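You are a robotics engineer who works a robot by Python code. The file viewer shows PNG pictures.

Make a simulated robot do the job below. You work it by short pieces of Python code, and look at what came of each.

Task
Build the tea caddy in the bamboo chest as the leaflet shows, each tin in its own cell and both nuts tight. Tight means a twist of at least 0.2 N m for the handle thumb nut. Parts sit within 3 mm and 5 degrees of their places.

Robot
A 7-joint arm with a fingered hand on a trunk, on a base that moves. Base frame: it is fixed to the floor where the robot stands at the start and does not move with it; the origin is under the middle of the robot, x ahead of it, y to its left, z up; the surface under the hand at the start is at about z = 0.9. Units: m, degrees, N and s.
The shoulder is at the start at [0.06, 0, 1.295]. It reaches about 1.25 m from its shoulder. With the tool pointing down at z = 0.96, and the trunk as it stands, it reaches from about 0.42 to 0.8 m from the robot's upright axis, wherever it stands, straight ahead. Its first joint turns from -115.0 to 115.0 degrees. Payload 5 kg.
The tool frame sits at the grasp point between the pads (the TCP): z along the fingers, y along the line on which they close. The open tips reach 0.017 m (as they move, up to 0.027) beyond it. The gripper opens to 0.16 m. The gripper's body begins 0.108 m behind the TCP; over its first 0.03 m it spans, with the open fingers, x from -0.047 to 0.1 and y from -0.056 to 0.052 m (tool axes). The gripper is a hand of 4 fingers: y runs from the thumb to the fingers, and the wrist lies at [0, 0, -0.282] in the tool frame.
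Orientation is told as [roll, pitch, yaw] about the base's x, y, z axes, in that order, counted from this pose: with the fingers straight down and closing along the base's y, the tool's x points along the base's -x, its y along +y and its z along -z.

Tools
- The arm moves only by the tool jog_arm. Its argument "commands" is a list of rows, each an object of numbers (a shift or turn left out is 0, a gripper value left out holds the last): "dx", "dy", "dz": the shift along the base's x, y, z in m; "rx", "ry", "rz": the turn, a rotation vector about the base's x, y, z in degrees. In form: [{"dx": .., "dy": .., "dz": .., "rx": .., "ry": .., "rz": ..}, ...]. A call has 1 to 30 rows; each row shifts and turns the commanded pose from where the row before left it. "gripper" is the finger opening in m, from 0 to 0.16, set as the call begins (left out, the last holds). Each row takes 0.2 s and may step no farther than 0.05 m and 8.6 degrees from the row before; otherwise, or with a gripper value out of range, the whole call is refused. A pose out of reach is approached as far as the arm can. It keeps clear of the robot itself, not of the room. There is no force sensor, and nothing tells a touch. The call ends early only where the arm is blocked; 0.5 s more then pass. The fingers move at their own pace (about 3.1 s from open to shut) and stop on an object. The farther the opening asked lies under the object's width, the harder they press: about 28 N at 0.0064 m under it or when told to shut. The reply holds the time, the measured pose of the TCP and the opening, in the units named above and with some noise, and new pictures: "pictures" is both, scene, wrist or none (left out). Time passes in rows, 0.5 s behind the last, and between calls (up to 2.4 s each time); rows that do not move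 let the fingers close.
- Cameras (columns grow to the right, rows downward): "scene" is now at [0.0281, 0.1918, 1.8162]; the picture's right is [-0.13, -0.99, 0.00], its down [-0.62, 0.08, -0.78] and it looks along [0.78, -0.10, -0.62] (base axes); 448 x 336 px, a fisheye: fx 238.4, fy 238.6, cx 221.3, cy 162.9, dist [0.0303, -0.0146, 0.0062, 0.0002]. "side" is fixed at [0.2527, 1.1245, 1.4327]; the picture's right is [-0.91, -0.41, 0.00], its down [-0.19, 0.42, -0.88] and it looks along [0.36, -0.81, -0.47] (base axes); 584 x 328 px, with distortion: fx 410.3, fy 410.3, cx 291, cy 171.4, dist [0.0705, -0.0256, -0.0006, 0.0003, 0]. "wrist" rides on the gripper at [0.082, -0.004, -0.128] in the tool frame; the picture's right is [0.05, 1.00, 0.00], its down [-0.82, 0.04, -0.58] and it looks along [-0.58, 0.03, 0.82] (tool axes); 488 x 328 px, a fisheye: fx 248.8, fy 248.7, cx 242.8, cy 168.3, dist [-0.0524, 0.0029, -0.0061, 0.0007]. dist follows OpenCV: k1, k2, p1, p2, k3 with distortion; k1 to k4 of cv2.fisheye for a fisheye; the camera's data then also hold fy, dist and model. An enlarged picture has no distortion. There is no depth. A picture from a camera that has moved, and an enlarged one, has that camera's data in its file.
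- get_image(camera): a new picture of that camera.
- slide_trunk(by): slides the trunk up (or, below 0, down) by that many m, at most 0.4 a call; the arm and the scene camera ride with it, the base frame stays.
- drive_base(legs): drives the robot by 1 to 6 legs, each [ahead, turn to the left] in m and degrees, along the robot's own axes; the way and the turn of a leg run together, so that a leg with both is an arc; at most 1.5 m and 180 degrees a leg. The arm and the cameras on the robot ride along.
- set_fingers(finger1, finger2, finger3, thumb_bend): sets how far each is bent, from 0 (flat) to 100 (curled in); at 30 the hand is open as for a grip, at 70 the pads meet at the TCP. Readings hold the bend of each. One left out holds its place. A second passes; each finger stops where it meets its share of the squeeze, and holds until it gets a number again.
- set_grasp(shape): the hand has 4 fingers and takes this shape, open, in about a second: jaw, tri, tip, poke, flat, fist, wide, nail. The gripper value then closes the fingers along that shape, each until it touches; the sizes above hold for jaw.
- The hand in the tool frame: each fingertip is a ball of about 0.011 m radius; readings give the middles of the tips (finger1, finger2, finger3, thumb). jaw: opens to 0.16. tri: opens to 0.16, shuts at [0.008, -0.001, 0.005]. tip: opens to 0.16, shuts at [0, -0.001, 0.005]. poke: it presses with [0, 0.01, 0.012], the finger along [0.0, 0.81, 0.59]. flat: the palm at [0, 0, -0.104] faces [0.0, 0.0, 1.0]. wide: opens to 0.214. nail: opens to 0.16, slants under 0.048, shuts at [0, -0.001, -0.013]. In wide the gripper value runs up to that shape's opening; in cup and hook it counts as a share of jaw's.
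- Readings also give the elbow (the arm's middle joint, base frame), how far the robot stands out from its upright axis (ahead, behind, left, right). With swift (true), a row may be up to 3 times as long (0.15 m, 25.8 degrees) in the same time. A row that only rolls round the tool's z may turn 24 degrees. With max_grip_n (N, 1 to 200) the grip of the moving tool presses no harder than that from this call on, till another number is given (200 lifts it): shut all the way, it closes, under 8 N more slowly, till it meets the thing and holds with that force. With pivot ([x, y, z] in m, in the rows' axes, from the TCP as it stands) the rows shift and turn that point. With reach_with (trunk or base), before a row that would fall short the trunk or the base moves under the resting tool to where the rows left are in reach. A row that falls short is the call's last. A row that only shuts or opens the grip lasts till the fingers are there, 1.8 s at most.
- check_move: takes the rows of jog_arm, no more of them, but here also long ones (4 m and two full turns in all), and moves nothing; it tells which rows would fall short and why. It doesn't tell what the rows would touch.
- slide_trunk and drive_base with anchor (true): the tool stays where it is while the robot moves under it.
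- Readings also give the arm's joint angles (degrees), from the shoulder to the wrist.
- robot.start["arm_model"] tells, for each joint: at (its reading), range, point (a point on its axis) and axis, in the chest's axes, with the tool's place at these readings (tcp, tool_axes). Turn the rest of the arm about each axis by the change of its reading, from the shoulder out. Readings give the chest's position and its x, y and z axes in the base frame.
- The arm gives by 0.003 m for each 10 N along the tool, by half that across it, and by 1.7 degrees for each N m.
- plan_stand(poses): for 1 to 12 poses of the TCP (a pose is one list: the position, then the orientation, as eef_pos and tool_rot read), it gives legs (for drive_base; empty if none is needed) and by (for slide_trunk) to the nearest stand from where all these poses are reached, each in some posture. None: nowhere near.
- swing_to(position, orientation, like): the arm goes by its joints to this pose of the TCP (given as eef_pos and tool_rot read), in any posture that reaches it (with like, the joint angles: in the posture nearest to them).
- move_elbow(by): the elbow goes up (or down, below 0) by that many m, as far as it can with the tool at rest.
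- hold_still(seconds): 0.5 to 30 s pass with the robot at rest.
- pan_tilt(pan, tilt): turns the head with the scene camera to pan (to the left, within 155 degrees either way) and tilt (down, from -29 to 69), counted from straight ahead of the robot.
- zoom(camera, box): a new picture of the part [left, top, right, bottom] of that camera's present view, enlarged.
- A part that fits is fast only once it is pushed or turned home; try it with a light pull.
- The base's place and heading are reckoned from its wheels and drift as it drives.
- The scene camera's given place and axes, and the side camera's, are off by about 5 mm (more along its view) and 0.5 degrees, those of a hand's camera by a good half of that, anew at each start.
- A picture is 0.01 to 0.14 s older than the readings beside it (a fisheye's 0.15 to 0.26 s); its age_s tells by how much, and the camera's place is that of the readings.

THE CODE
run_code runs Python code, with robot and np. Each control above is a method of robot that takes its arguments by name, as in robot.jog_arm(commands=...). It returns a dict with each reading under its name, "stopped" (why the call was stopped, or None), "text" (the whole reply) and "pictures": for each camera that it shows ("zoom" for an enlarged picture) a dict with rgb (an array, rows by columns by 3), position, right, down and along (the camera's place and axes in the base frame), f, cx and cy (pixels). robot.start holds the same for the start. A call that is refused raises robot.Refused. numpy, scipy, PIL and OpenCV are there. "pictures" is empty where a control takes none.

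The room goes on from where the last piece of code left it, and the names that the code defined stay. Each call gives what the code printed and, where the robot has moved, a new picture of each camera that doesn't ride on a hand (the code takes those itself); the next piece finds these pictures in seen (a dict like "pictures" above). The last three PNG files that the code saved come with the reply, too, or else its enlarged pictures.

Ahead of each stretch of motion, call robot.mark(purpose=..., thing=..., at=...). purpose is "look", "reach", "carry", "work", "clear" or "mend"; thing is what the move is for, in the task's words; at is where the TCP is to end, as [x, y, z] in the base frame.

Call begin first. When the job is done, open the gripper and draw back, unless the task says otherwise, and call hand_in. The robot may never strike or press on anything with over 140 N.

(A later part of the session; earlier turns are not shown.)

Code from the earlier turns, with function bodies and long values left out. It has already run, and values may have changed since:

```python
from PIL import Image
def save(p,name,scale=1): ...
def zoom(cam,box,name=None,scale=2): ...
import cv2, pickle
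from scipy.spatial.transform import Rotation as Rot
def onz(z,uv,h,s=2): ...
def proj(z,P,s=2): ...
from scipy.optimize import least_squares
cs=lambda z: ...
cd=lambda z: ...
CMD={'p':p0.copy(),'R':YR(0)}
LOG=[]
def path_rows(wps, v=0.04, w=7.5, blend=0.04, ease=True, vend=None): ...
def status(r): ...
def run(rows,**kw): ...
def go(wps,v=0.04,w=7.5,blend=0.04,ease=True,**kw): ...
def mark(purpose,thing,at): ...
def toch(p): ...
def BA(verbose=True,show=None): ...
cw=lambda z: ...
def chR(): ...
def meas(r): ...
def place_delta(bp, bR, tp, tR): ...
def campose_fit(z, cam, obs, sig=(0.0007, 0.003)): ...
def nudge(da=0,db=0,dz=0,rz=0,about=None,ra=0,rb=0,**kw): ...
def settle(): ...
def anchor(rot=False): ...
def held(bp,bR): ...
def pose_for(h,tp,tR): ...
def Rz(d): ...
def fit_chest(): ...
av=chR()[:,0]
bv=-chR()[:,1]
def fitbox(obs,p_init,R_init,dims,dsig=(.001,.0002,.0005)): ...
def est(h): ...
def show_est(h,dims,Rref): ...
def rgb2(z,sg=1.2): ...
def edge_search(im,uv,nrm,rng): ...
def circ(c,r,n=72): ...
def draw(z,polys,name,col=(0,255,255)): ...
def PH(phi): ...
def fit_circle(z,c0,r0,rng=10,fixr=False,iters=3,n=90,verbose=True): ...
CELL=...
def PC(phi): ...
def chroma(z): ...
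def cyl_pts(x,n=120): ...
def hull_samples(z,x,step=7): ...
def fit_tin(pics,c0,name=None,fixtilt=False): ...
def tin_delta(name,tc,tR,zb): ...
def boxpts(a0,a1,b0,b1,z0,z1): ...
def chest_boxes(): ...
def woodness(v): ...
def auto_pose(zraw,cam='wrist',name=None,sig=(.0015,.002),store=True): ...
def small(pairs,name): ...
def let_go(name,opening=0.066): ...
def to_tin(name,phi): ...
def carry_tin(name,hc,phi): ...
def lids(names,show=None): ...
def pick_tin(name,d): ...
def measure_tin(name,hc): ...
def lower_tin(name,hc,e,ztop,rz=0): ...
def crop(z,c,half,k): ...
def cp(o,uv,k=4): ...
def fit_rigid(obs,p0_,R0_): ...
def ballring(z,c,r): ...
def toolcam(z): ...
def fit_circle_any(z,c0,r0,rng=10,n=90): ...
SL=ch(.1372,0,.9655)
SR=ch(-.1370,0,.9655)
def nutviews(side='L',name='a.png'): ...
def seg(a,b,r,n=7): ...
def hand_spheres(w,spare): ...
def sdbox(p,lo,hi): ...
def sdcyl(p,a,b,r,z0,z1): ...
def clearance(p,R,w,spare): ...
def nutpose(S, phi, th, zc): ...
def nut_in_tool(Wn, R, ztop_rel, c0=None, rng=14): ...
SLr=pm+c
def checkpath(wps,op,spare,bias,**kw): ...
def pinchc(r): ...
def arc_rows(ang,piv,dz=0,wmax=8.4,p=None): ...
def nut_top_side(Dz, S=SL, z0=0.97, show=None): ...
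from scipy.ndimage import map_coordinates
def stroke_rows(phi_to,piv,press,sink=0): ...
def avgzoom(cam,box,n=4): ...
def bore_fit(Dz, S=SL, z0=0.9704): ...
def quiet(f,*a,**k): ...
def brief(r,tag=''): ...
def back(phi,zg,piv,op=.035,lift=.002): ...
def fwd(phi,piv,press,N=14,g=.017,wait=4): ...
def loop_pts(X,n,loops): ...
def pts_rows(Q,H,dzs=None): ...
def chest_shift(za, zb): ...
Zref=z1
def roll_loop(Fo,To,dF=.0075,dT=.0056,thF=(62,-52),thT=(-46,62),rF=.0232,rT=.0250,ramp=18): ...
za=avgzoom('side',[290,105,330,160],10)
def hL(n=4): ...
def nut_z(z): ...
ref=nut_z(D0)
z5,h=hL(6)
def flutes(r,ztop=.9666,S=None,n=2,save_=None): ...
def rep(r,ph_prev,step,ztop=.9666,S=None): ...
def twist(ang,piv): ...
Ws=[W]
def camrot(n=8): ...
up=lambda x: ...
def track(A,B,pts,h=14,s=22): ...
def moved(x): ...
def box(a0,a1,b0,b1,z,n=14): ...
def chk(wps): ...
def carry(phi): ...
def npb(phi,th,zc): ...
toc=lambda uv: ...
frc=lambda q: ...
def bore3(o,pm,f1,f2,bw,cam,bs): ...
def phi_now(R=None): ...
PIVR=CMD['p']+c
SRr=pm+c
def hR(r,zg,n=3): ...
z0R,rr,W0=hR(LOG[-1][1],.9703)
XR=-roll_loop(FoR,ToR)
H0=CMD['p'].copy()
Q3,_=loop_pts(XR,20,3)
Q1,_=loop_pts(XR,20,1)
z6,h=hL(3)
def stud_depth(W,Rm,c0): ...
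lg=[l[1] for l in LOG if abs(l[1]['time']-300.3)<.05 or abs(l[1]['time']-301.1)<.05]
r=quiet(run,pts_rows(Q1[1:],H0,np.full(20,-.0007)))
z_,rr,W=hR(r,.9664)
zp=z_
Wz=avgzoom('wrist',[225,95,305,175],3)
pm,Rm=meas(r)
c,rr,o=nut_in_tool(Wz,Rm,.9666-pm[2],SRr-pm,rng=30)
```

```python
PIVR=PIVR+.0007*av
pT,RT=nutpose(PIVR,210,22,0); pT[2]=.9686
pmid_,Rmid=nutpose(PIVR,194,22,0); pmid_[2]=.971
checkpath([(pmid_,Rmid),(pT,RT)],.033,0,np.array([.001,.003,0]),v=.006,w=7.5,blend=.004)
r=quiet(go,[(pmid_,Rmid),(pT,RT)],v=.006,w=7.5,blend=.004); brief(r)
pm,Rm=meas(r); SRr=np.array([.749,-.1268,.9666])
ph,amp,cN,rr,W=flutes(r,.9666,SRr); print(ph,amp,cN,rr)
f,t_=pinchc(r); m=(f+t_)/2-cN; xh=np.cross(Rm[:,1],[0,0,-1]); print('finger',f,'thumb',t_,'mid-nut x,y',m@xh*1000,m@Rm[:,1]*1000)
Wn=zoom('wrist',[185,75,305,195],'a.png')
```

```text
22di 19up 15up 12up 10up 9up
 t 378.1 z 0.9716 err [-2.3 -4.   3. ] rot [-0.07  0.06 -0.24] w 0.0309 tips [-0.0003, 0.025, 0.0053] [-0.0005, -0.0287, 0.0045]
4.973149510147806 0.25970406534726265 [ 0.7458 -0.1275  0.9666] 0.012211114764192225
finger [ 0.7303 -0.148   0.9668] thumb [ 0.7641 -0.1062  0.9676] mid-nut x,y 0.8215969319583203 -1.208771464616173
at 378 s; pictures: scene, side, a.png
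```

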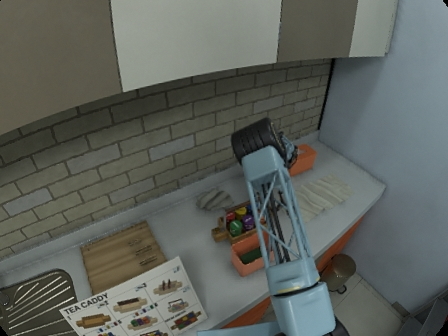

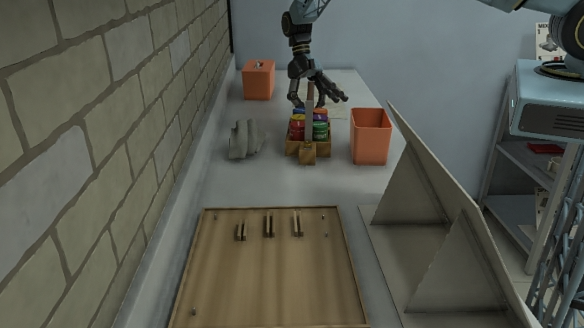

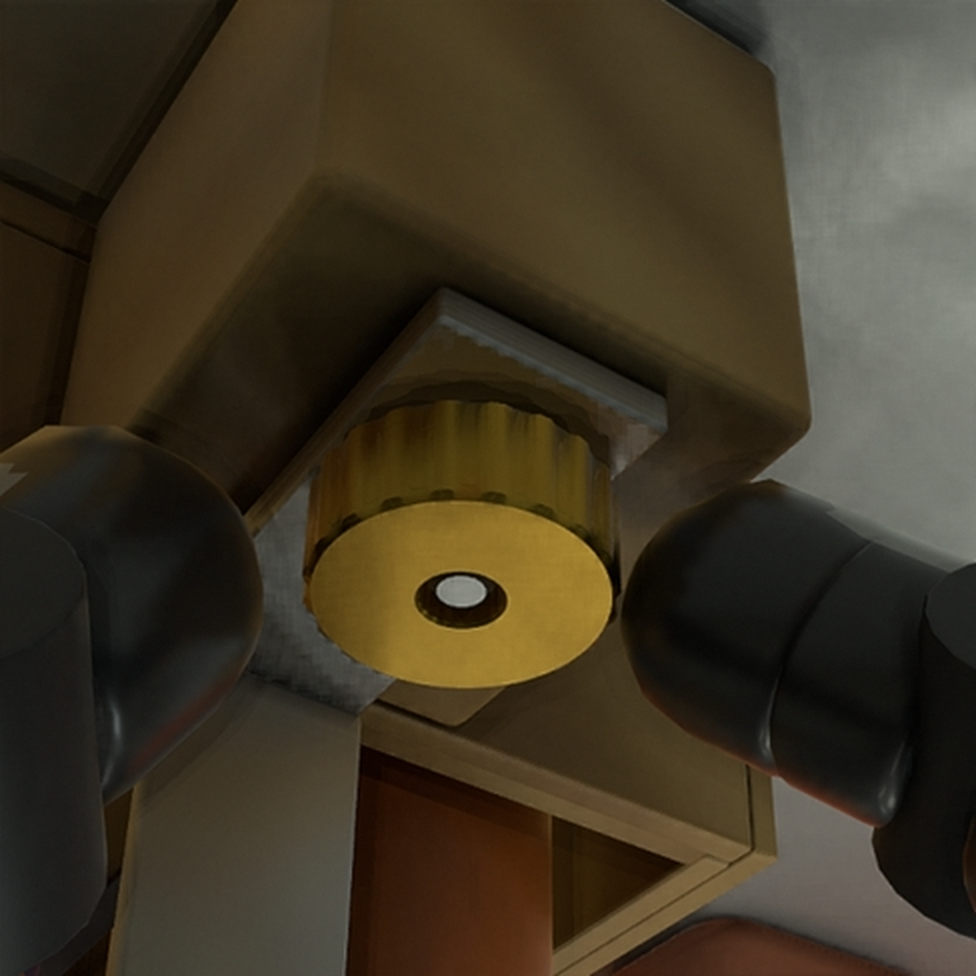

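```python
d=.0013*Rm[:,1]; d[2]=-.0014; PIVR=PIVR+np.r_[d[:2],0]
mark('work','right thumb nut',list(np.round(pm+d,4)))
r=quiet(run,[dict(dx=float(d[0]),dy=float(d[1]),dz=float(d[2]))]+[{}]*12,gripper=0.0,max_grip_n=30); brief(r,'pinch')
ph,W=rep(r,ph,0,S=np.r_[cN[:2],.9666]); Ws2=[W]
Wn=zoom('wrist',[185,75,305,195],'a.png')
```

```text
pinch t 381.2 z 0.9710 err [-3.2 -5.1  3.8] rot [ 0.    0.   -0.28] w 0.02 tips [-0.0005, 0.0176, 0.0065] [0.0002, -0.0243, 0.0044]
    phi 210  flute 4.9 amp 0.26  nut turned 0.0 of 0 centre [ 0.7451 -0.1278  0.9666] r 0.0122
at 381 s; pictures: scene, side, a.png
```

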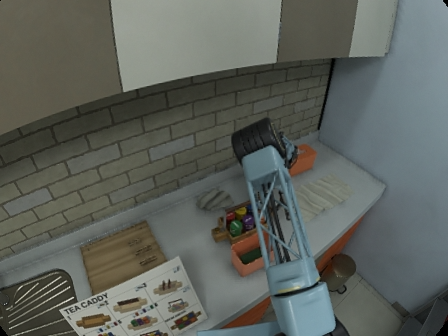

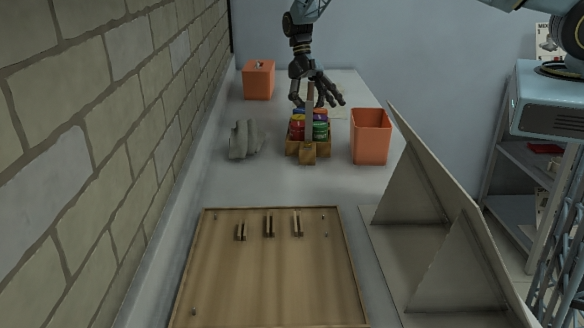

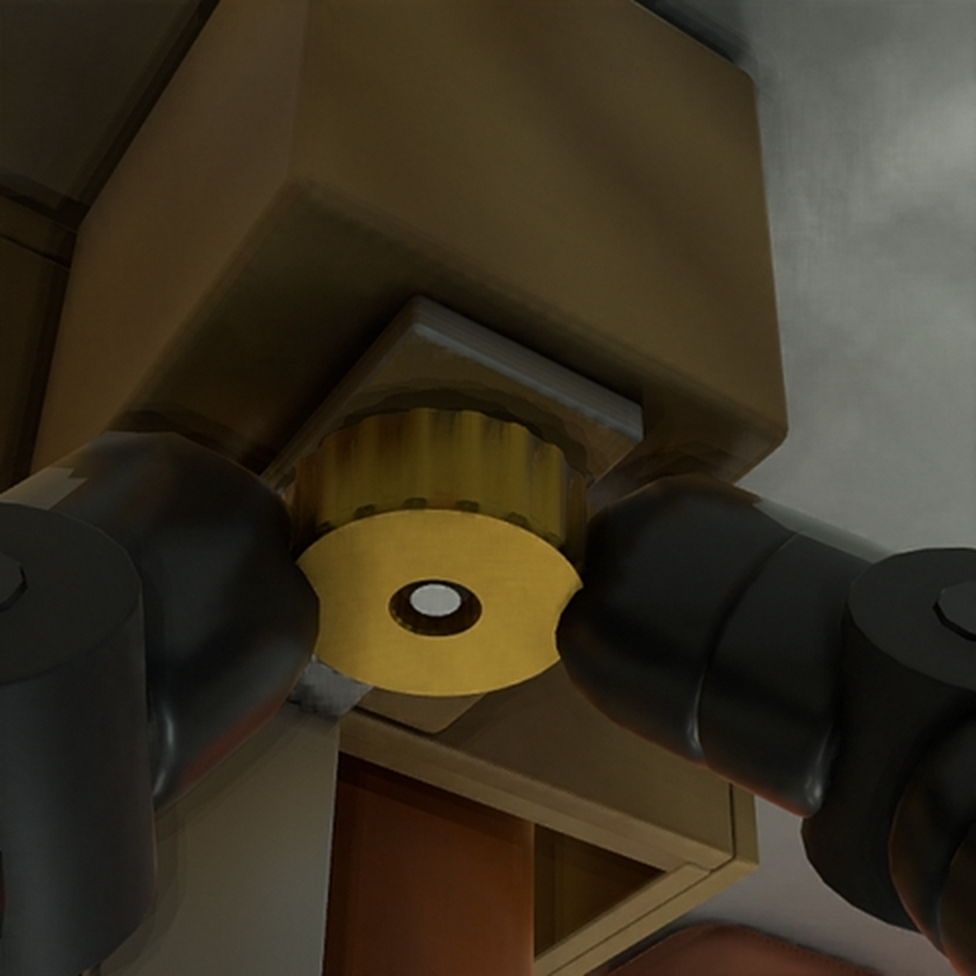

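```python
Zr2,_=hL(3); tot=0
for i in range(3):
    r=quiet(run,twist(-13,PIVR)); brief(r,'twist'); p_=ph; ph,W=rep(r,ph,13,S=np.r_[cN[:2],.9666]); Ws2.append(W); tot+=(p_-ph+3)%18-3
    z6,h=hL(3); sh_=chest_shift(Zr2,z6); print('    total %.1f'%tot,'left ear shift',sh_)
    if r['stopped'] or abs(sh_.mean())>1.0: break
Image.fromarray(np.hstack([np.clip(w['rgb']*1.3,0,255).astype(np.uint8) for w in Ws2])).save('b.png')
```

```text
twist t 382.1 z 0.9703 err [-3.6 -3.1  3.1] rot [ 0.    0.   -0.08] w 0.0203 tips [-0.0004, 0.0167, 0.0056] [0.0, -0.0234, 0.0032]
    phi 197  flute 12.6 amp 0.28  nut turned 10.4 of 13 centre [ 0.7461 -0.1268  0.9666] r 0.0122
    total 10.4 left ear shift [0.03 0.03]
twist t 382.9 z 0.9705 err [-2.5 -2.4  3.3] rot [0.18 0.09 0.22] w 0.0203 tips [-0.0004, 0.0167, 0.0056] [0.0, -0.0234, 0.0032]
    phi 184  flute 3.7 amp 0.26  nut turned 8.9 of 13 centre [ 0.7475 -0.1267  0.9666] r 0.0122
    total 19.3 left ear shift [0.01 0.04]
twist t 383.7 z 0.9687 err [-3.2  0.4  1.5] rot [ 0.33 -0.12 -0.15] w 0.0197 tips [-0.0001, 0.0162, 0.005] [0.0, -0.0234, 0.0032]
    phi 171  flute 15.3 amp 0.28  nut turned 6.4 of 13 centre [ 0.7476 -0.1279  0.9666] r 0.0120
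    total 25.6 left ear shift [-0.05  0.01]
at 384 s; pictures: scene, side, b.png
```

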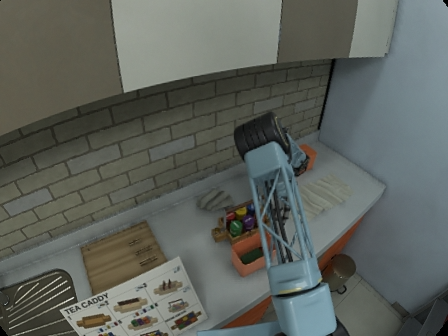

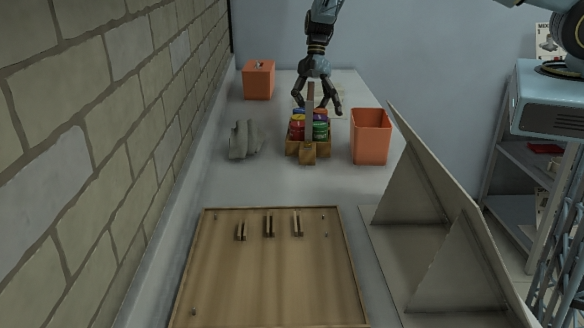

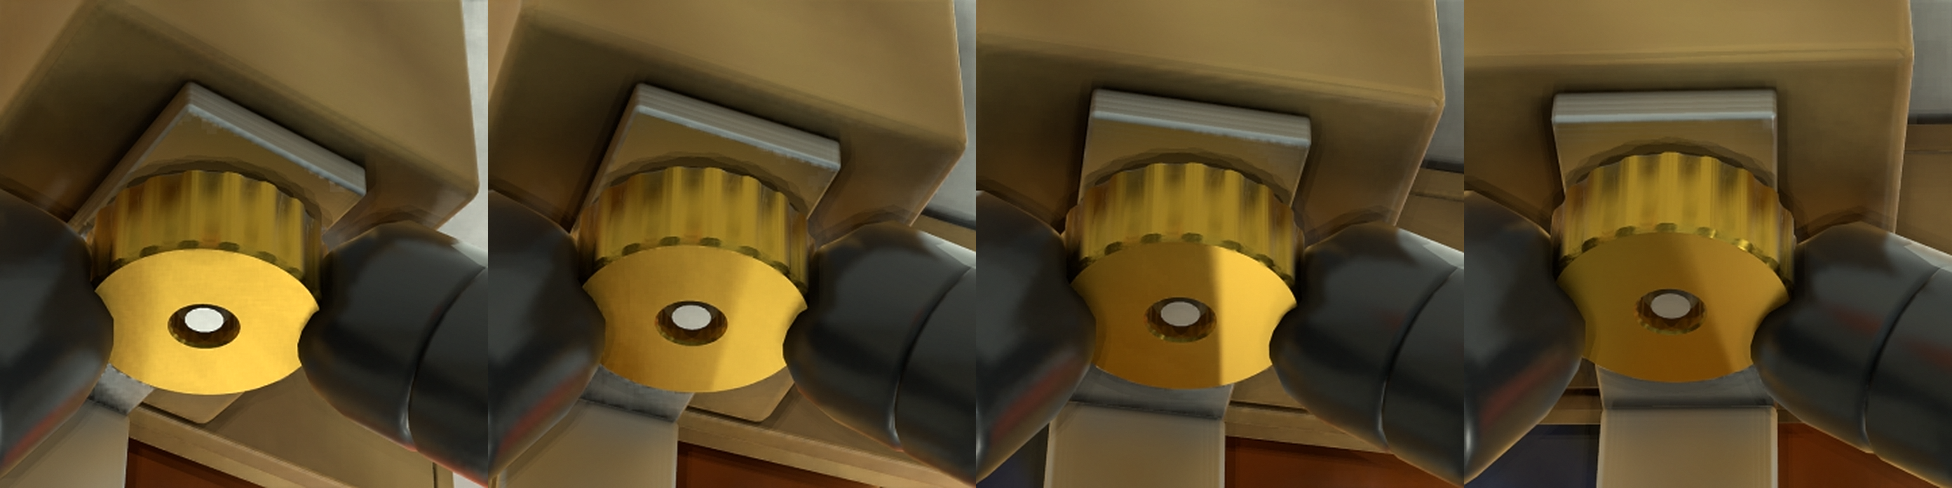

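```python
r=quiet(run,twist(-11,PIVR)); brief(r,'twist'); p_=ph; ph,W=rep(r,ph,11,S=np.r_[.7476,-.1279,.9666]); tot+=(p_-ph+3)%18-3
z6,h=hL(3); print('    total %.1f'%tot,'left ear shift',chest_shift(Zr2,z6))
WlR=avgzoom('wrist',[120,0,380,260],3); rl=r
Wn=zoom('wrist',[185,75,305,195],'a.png')
mark('clear','right thumb nut',list(np.round(CMD['p'],4)))
r=quiet(run,[{},{},{}],gripper=.036); brief(r,'open'); ph2,W=rep(r,ph,0,S=np.r_[.7476,-.1279,.9666])
WuR=avgzoom('wrist',[120,0,380,260],3)
Image.fromarray(np.hstack([np.clip(w['rgb']*1.3,0,255).astype(np.uint8) for w in (WlR,WuR)])).resize((1952,976),Image.LANCZOS).save('b.png')
```

```text
twist t 384.4 z 0.9703 err [-2.8  0.6  3.1] rot [0.2  0.01 0.52] w 0.0197 tips [-0.0001, 0.0162, 0.005] [0.0, -0.0234, 0.0032]
    phi 160  flute 9.8 amp 0.30  nut turned 5.5 of 11 centre [ 0.7475 -0.1273  0.9666] r 0.0121
    total 31.1 left ear shift [-0.15 -0.15]
open t 386.7 z 0.9667 err [-2.7 -4.8 -0.5] rot [-0.21  0.27 -0.17] w 0.0372 tips [0.0005, 0.0285, 0.0059] [-0.0005, -0.031, 0.0043]
    phi 160  flute 10.1 amp 0.38  nut turned -0.3 of 0 centre [ 0.748  -0.1293  0.9666] r 0.0129
at 387 s; pictures: scene, side, a.png, b.png
```

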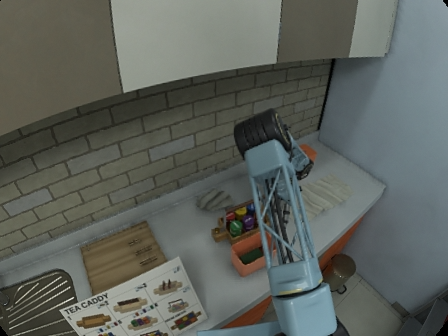

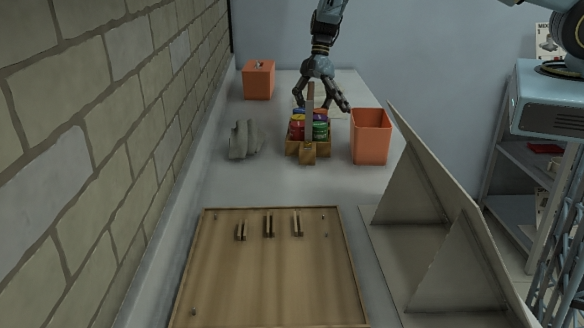

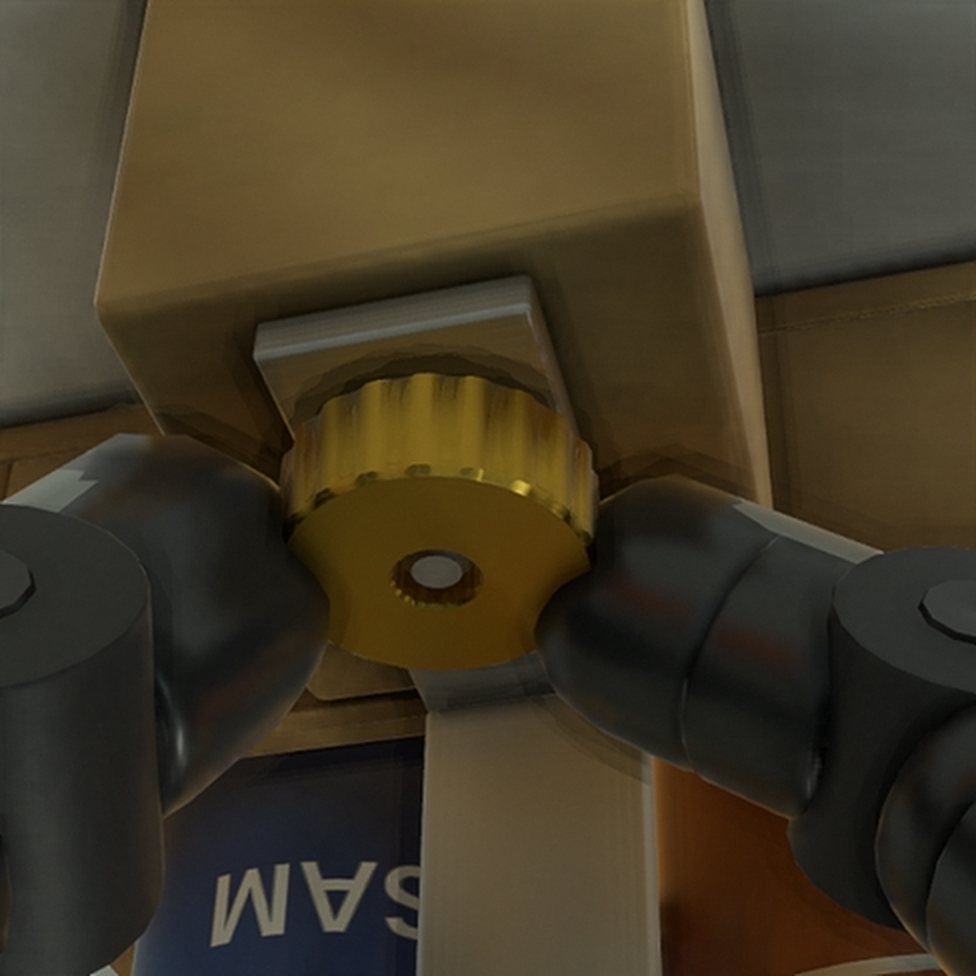

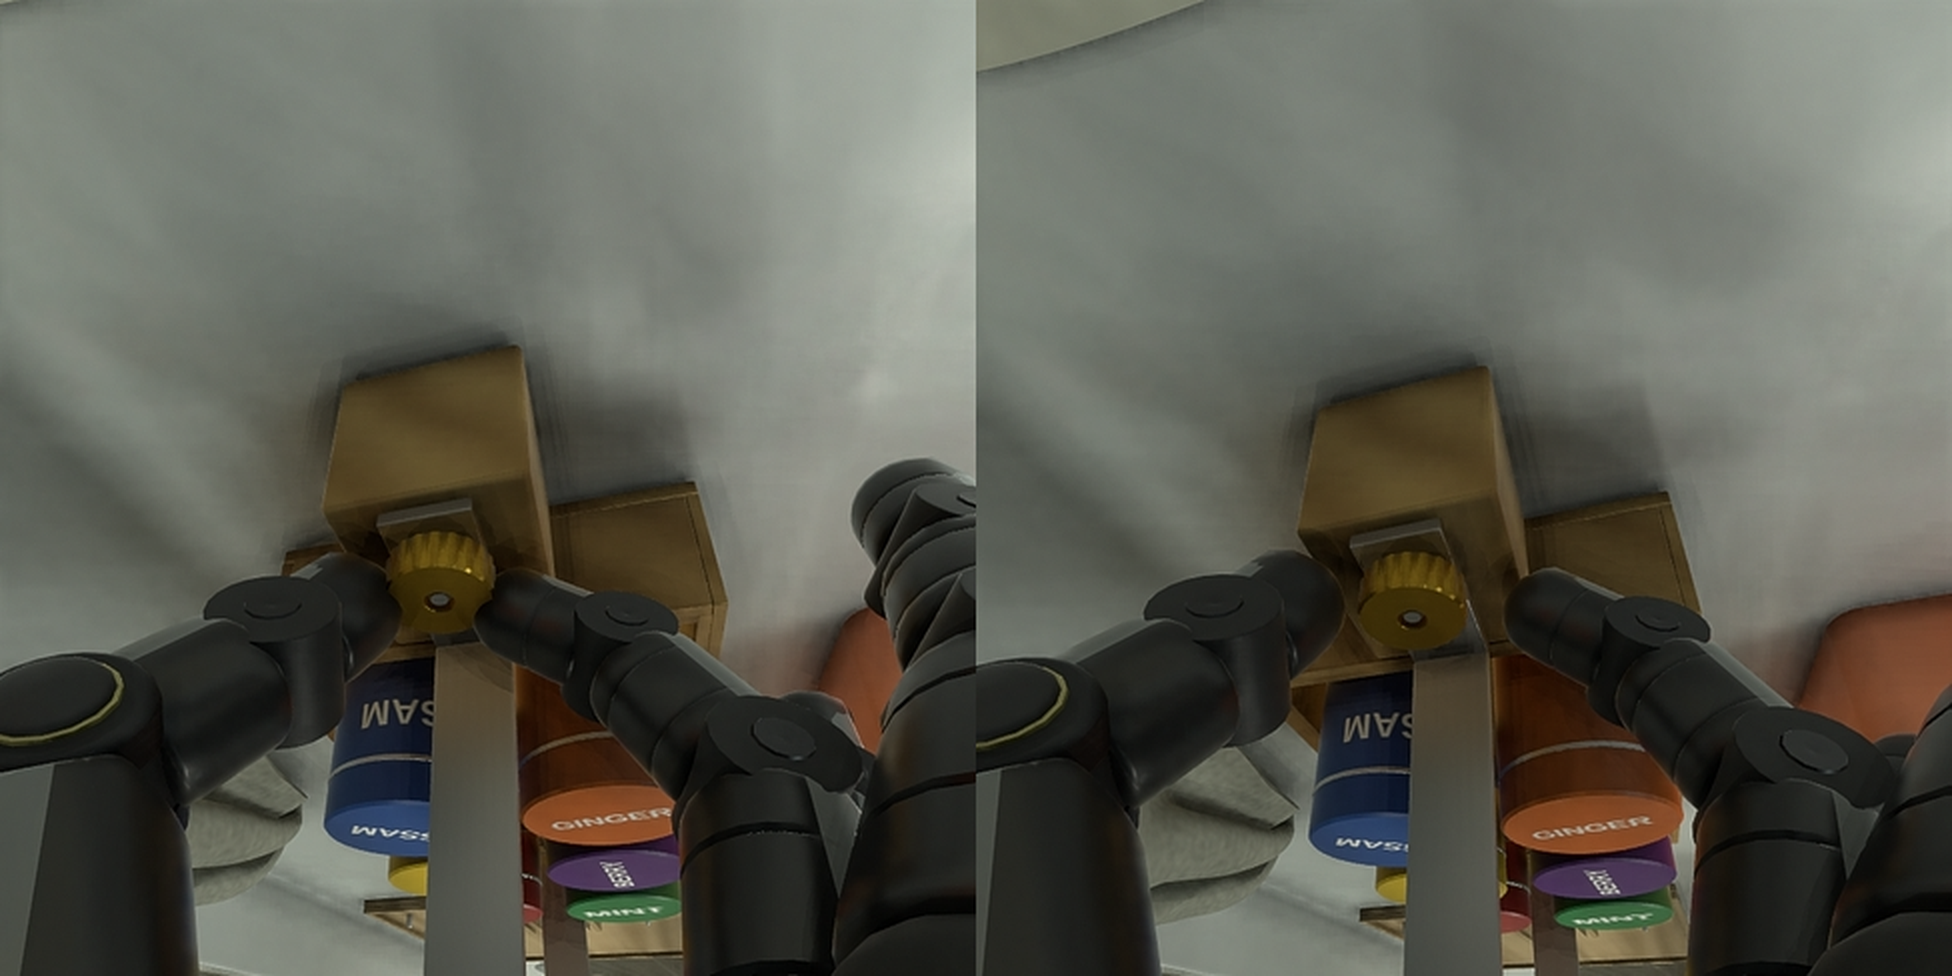

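```python
a=np.clip(WlR['rgb']*1.3,0,255).astype(np.uint8); b=np.clip(WuR['rgb']*1.3,0,255).astype(np.uint8)
pts=[(346,384,.9),(516,347,.9),(324,510,.9497),(470,502,.9535),(381,515,.9535),(439,599,.9653),(692,485,.9),(605,820,.992),(620,874,.992),(622,912,.992),(385,835,.992),(390,712,.965),(368,903,.92),(298,795,.91)]
T_=track(up(a),up(b),[p[:2] for p in pts],s=34); print(np.round(T_-[(p[0],p[1],0) for p in pts],2).tolist())
cam=cw(WlR); X=np.array([onz(cam,np.array(p[:2],float),p[2]) for p in pts]); ok=T_[:,2]>.85
tcp=np.array(rl['eef_pos'])
s=least_squares(lambda x:(proj(moved(x),X[ok])-T_[ok,:2]).ravel(),np.zeros(6),loss='soft_l1',f_scale=.4)
print('rot deg',np.round(s.x[:3],2),'TCP mm',np.round(s.x[3:],2),'rms',np.sqrt((s.fun**2).mean()),ok.sum())
p0=CMD['p'].copy(); bias2=p0-np.array(LOG[-1][1]['eef_pos'])
wR=[(p0-.010*av+[0,0,.03],CMD['R']),(p0-.07*av+[0,0,.085],nutpose(PIVR,162,16,0)[1]),(p0-.15*av-.02*bv+[0,0,.15],nutpose(PIVR,165,10,0)[1])]
checkpath(wR,.036,0,bias2,v=.03,w=6,blend=.03); print(chk(wR))
```

```text
[[-1.46, 23.56, 0.98], [-8.08, 20.49, 0.98], [-1.83, 19.91, 0.93], [-6.67, 20.4, 0.76], [-3.14, 21.32, 0.96], [-2.6, 17.56, 0.91], [-2.75, 10.03, 0.98], [3.93, 9.22, 0.95], [9.38, 7.74, 0.94], [12.72, 7.27, 0.94], [7.66, 11.58, 0.96], [5.11, 13.64, 0.98], [19.8, 8.26, 0.98], [15.41, 10.94, 0.95]]
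rot deg [-0.5   0.04 -2.02] TCP mm [-0.49 -4.85 -1.13] rms 0.6683442322102481 13
19bi 34bi 58up 79ba 97ba 121ba 146ba 164ba 172ba
every row is in reach
at 387 s; pictures: scene, side
```

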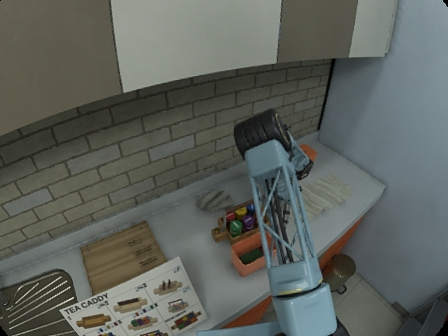

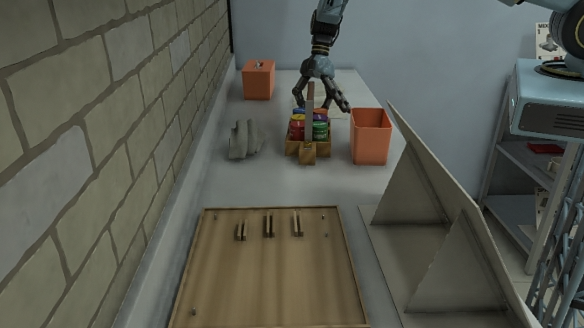

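```python
rows=path_rows(wR,v=.03,w=6,blend=.03); p=CMD['p'].copy(); R=CMD['R'].copy(); out=['%.0f'%(clearance(p-bias2,R,.055,0)[0]*1000)]
for i,q in enumerate(rows):
    p=p+np.array([q.get('dx',0),q.get('dy',0),q.get('dz',0)]); R=Rot.from_rotvec([q.get('rx',0),q.get('ry',0),q.get('rz',0)],degrees=True).as_matrix()@R
    m=clearance(p-bias2,R,min(.16,.037+.052*(.2*(i+1)+.35)),0); out.append('%.0f%s'%(m[0]*1000,m[1][:2]))
print(out)
assert min(float(''.join(ch_ for ch_ in o_ if ch_ in '-0123456789')) for o_ in out)>3
mark('clear','tea caddy',list(np.round(wR[-1][0],4)))
r=run(rows,gripper=.16,max_grip_n=200); r=robot.hold_still(seconds=1.0); status(r)
Sz=avgzoom('scene',[200,175,290,255],4); save(Sz,'a.png',2)
Dz=avgzoom('side',[270,60,350,175],4); save(Dz,'b.png',2)
Wz=robot.get_image(camera='wrist')['pictures']['wrist']; save(Wz,'c.png',2)
```

```text
['14', '19bi', '34bi', '60bi', '82up', '103ba', '127ba', '153ba', '171up', '178up']
t 389.0 stopped None ntz [ 0.581  -0.5916  1.1179] err mm [-2.0724 -3.213   0.7   ] rot err [-0.0109  0.0979 -0.062 ] w 0.1599 bend [1.0, 30.0, 3.0, 31.0]
  joints [-3.7, 56.2, -50.4, 77.6, 49.7, 75.2, 120.6] elbow ntz [ 0.4409 -0.2211  1.5508]
t 390.0 stopped None ntz [ 0.5808 -0.5914  1.1178] err mm [-2.2724 -3.113   0.6   ] rot err [-0.0108  0.0979 -0.162 ] w 0.16 bend [1.0, 30.0, 3.0, 30.0]
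  joints [-3.8, 56.2, -50.4, 77.6, 49.7, 75.1, 120.6] elbow ntz [ 0.4409 -0.2211  1.5508]
at 390 s; pictures: scene, side, a.png, b.png, c.png
```

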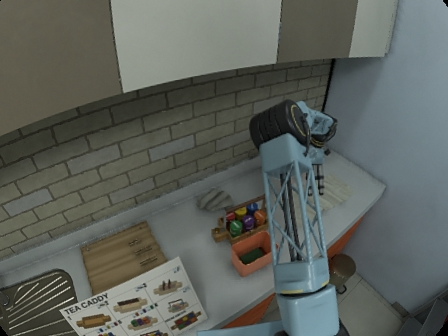

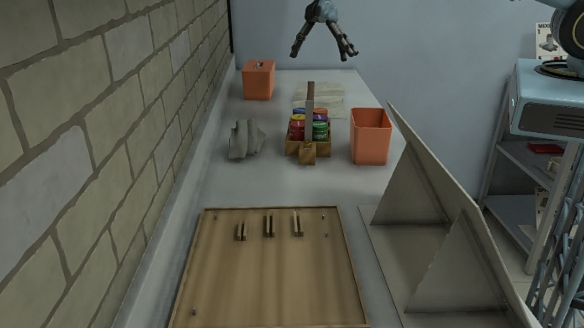

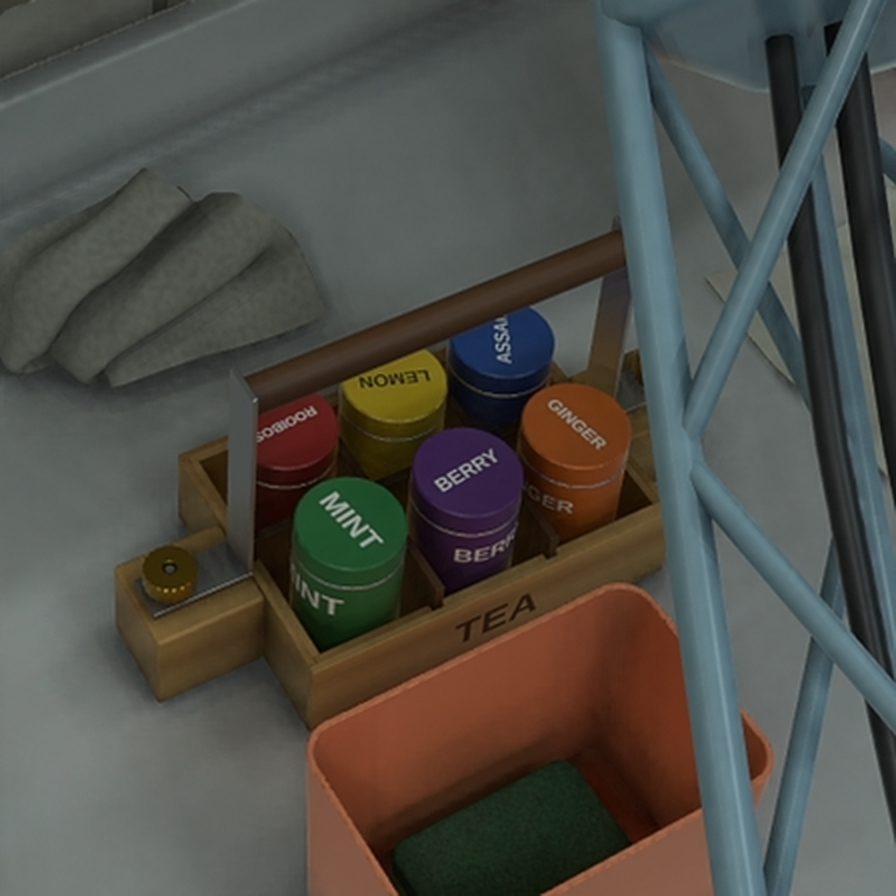

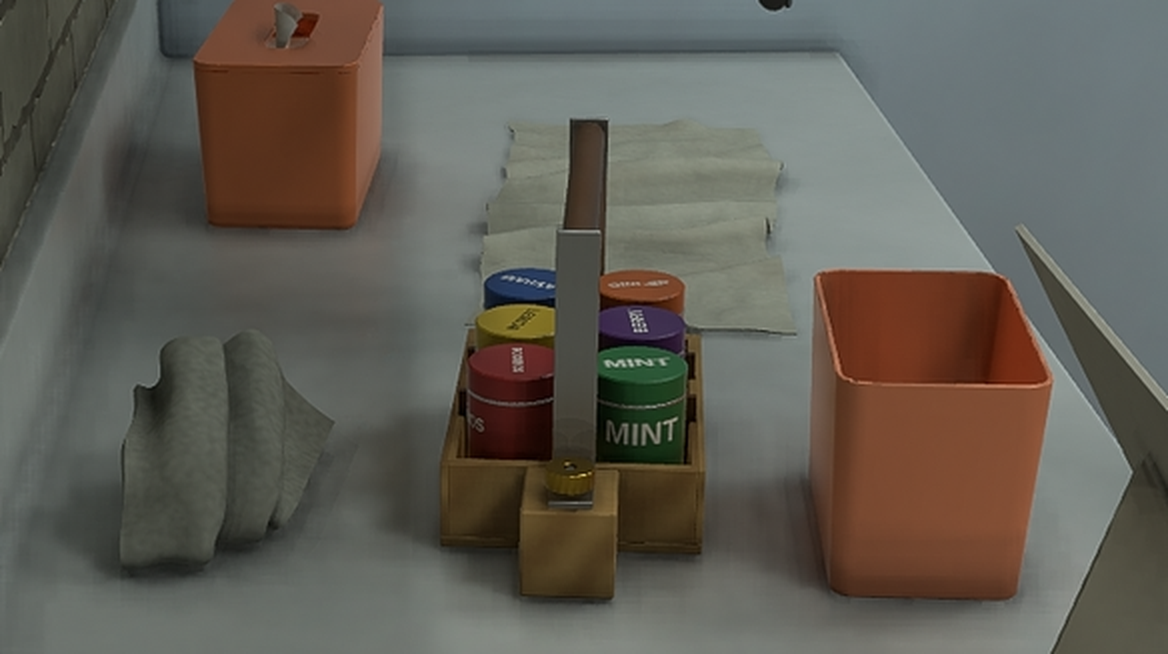

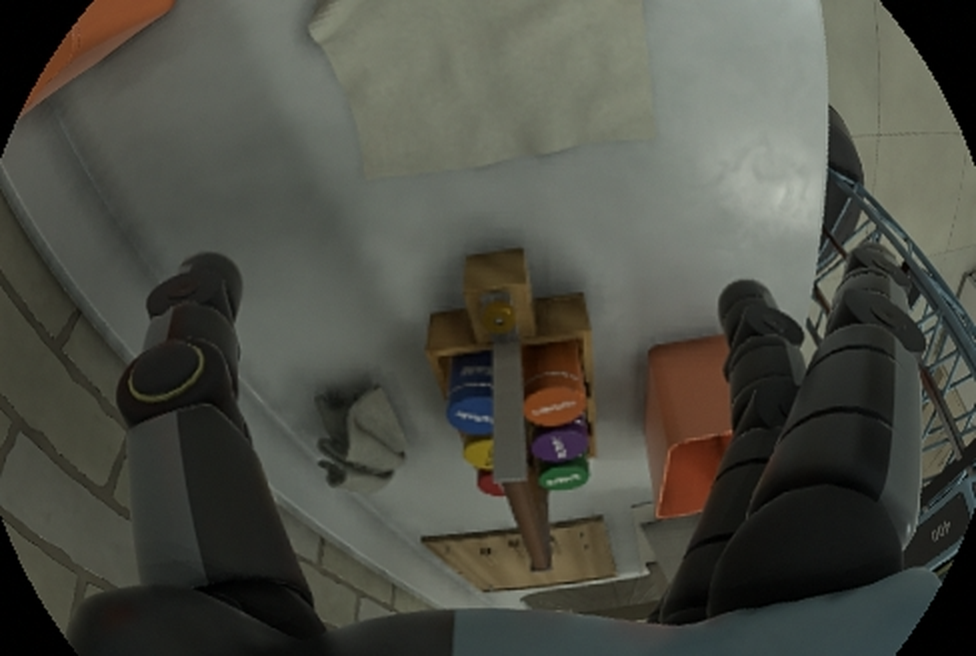

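```python
print(CELL)
z6,h=hL(4); print('left nut drop',np.round(h-ref,2),'left ear shift',chest_shift(Zref,z6))
try: print(lids(list(CELL)))
except Exception as e: print('lids',e)
Wz=avgzoom('wrist',[200,110,310,260],3); save(Wz,'a.png',2)
Lz=zoom('scene',[55,250,215,336],'b.png')
draw(cs(Sz),[box(-.099,.099,-.068,.068,.9501),np.array([SL,SR])],'c.png')
```

```text
{'red': (0.0621, 0.0312), 'yellow': (0, 0.0312), 'blue': (-0.0621, 0.0312), 'green': (0.0621, -0.0312), 'purple': (0, -0.0312), 'orange': (-0.0621, -0.0312)}
left nut drop [-0.27  3.46] left ear shift [-2.94 -2.86]
red scene a,b [-1.0628  0.6116] side a,b [-3.8379  1.0356]
yellow scene a,b [ 0.4569 -0.1066] side a,b [-0.0543  0.2995]
blue scene a,b [ 0.9464 -1.3905] side a,b [ 0.3445 -1.3373]
green scene a,b [-0.1126  1.3445] side a,b [ 0.5581 -0.0295]
purple scene a,b [-1.0501  0.7661] side a,b [-0.3134 -0.4401]
orange scene a,b [ 0.4328 -0.5172] side a,b [ 0.9052 -1.6682]
None
at 390 s; pictures: a.png, b.png, c.png
```

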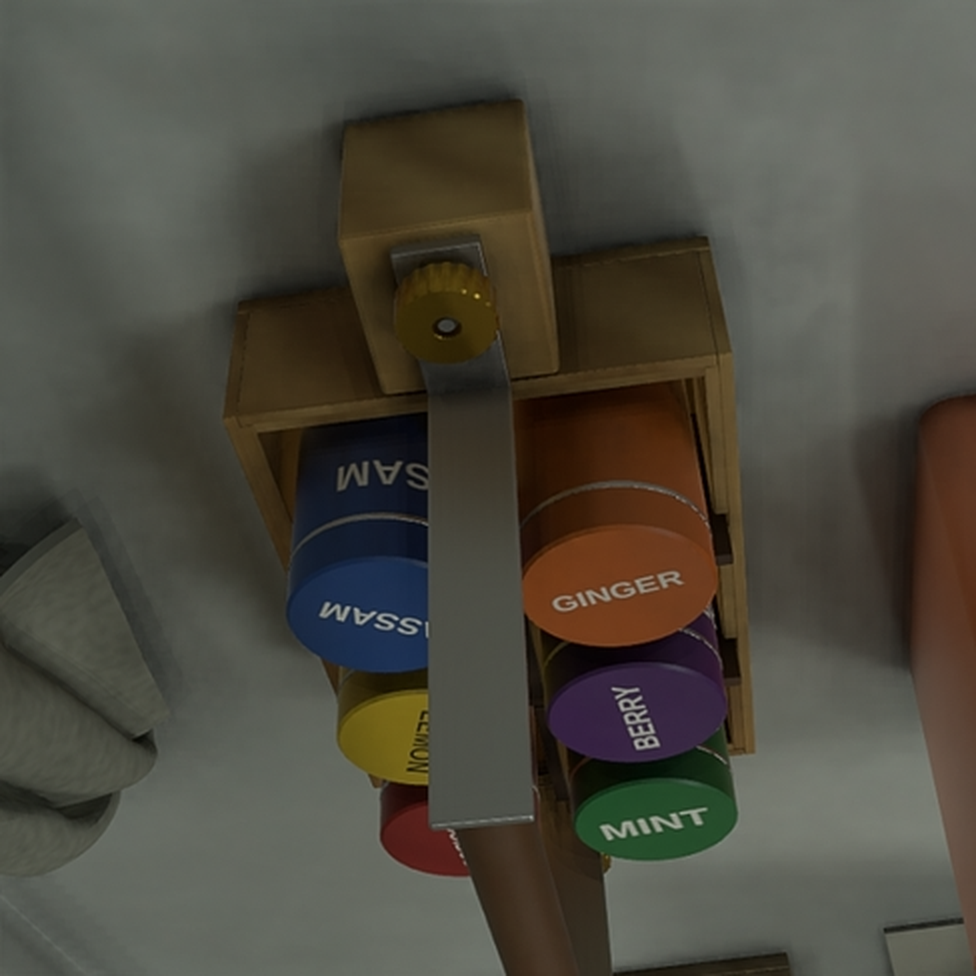

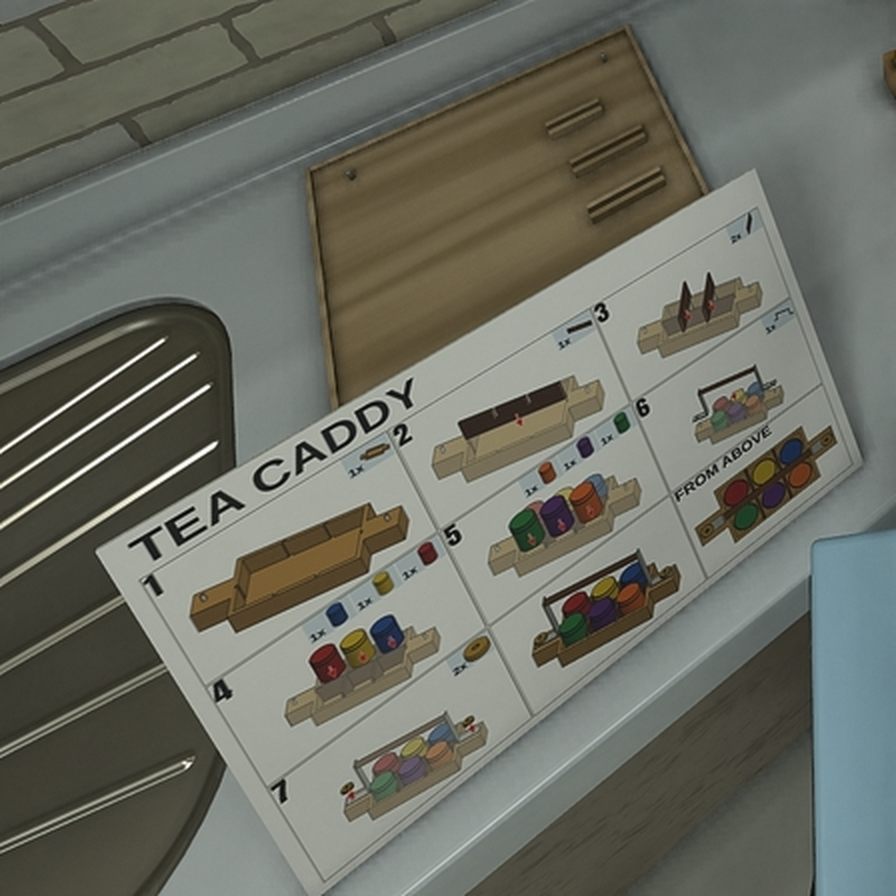

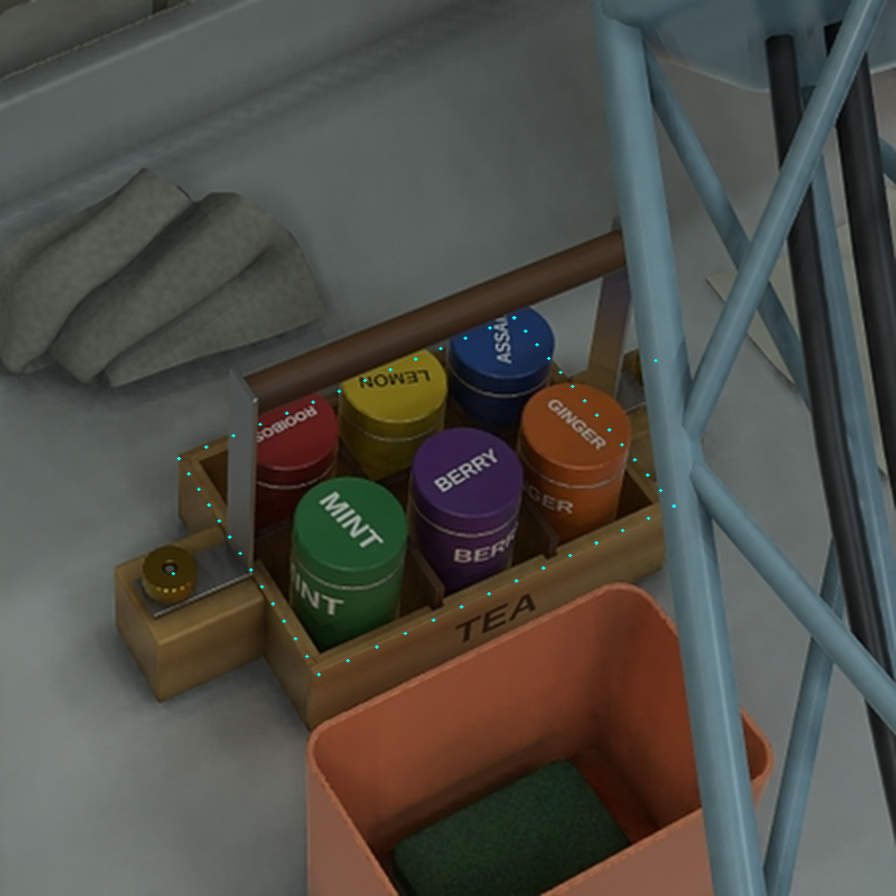

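```python
def nut_vs_foot(z,shift_mm):
    cam=cd(z); im=cv2.resize(np.asarray(z['rgb']).astype(np.float32),None,fx=2,fy=2,interpolation=cv2.INTER_CUBIC)
    S=SL+bv*shift_mm/1000; c0=proj(cam,np.r_[S[:2],.9666])[0]; k=np.linalg.norm(proj(cam,np.r_[S[:2],.9676])[0]-c0)
    ys=np.arange(c0[1]-6*k,c0[1]+24*k,.1); col=lambda img,w:np.mean([map_coordinates(img,[ys,np.full_like(ys,x)],order=3) for x in c0[0]+np.arange(-w,w+1.)],0)
    B=col(cv2.GaussianBlur(im[...,2],(0,0),.8),12); m=ys>c0[1]+16*k; d=np.where(m,np.gradient(B),0); i=d.argmax(); w=(d>.5*d[i])&(np.abs(ys-ys[i])<3); yf=(ys[w]*d[w]).sum()/d[w].sum()
    G=col(cv2.GaussianBlur(im[...,1]-im[...,2],(0,0),.8),12); m=(ys>c0[1]+11*k)&(ys<c0[1]+17*k); d=np.where(m,-np.gradient(G),0); i=d.argmax(); w=(d>.5*d[i])&(np.abs(ys-ys[i])<3); yn=(ys[w]*d[w]).sum()/d[w].sum()
    return (yf-yn)/k
zn=avgzoom('side',[290,105,330,160],8)
print('one loop before seated',nut_vs_foot(za,0),'nearly seated',nut_vs_foot(z5,0),'before the right twist',nut_vs_foot(Zr2,2.3),'now',nut_vs_foot(zn,2.4))
a=crop(z5,proj(cd(z5),np.r_[SL[:2],.959])[0],64,10); b=crop(zn,proj(cd(zn),np.r_[(SL+.0025*bv)[:2],.959])[0],64,10)
Image.fromarray(np.clip((np.hstack([a,b])/255.)**.7*330,0,255).astype(np.uint8)).save('a.png')
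```

```text
one loop before seated 4.432331129059039 nearly seated 3.9820809476223062 before the right twist 3.7080890859811158 now 3.7649531468110906
crop origin (2x px) 500 406 zoom 5.0
crop origin (2x px) 490 406 zoom 5.0
at 390 s; pictures: a.png
```

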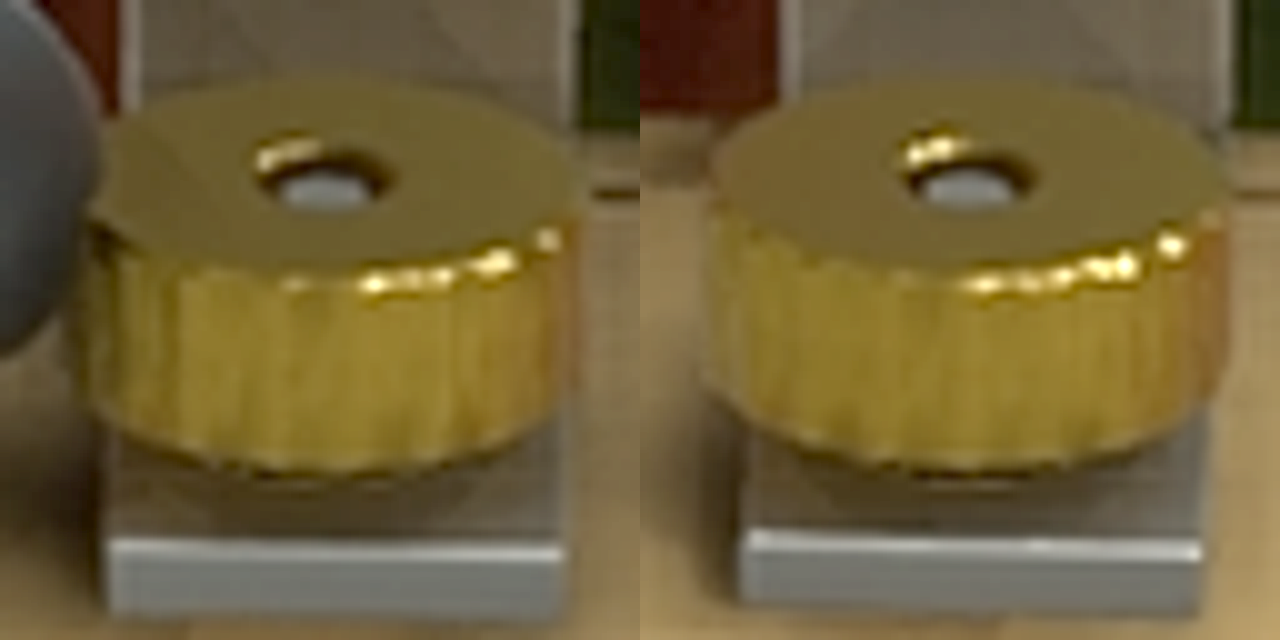

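Request:
hand_in()

```text
Handed in.
```

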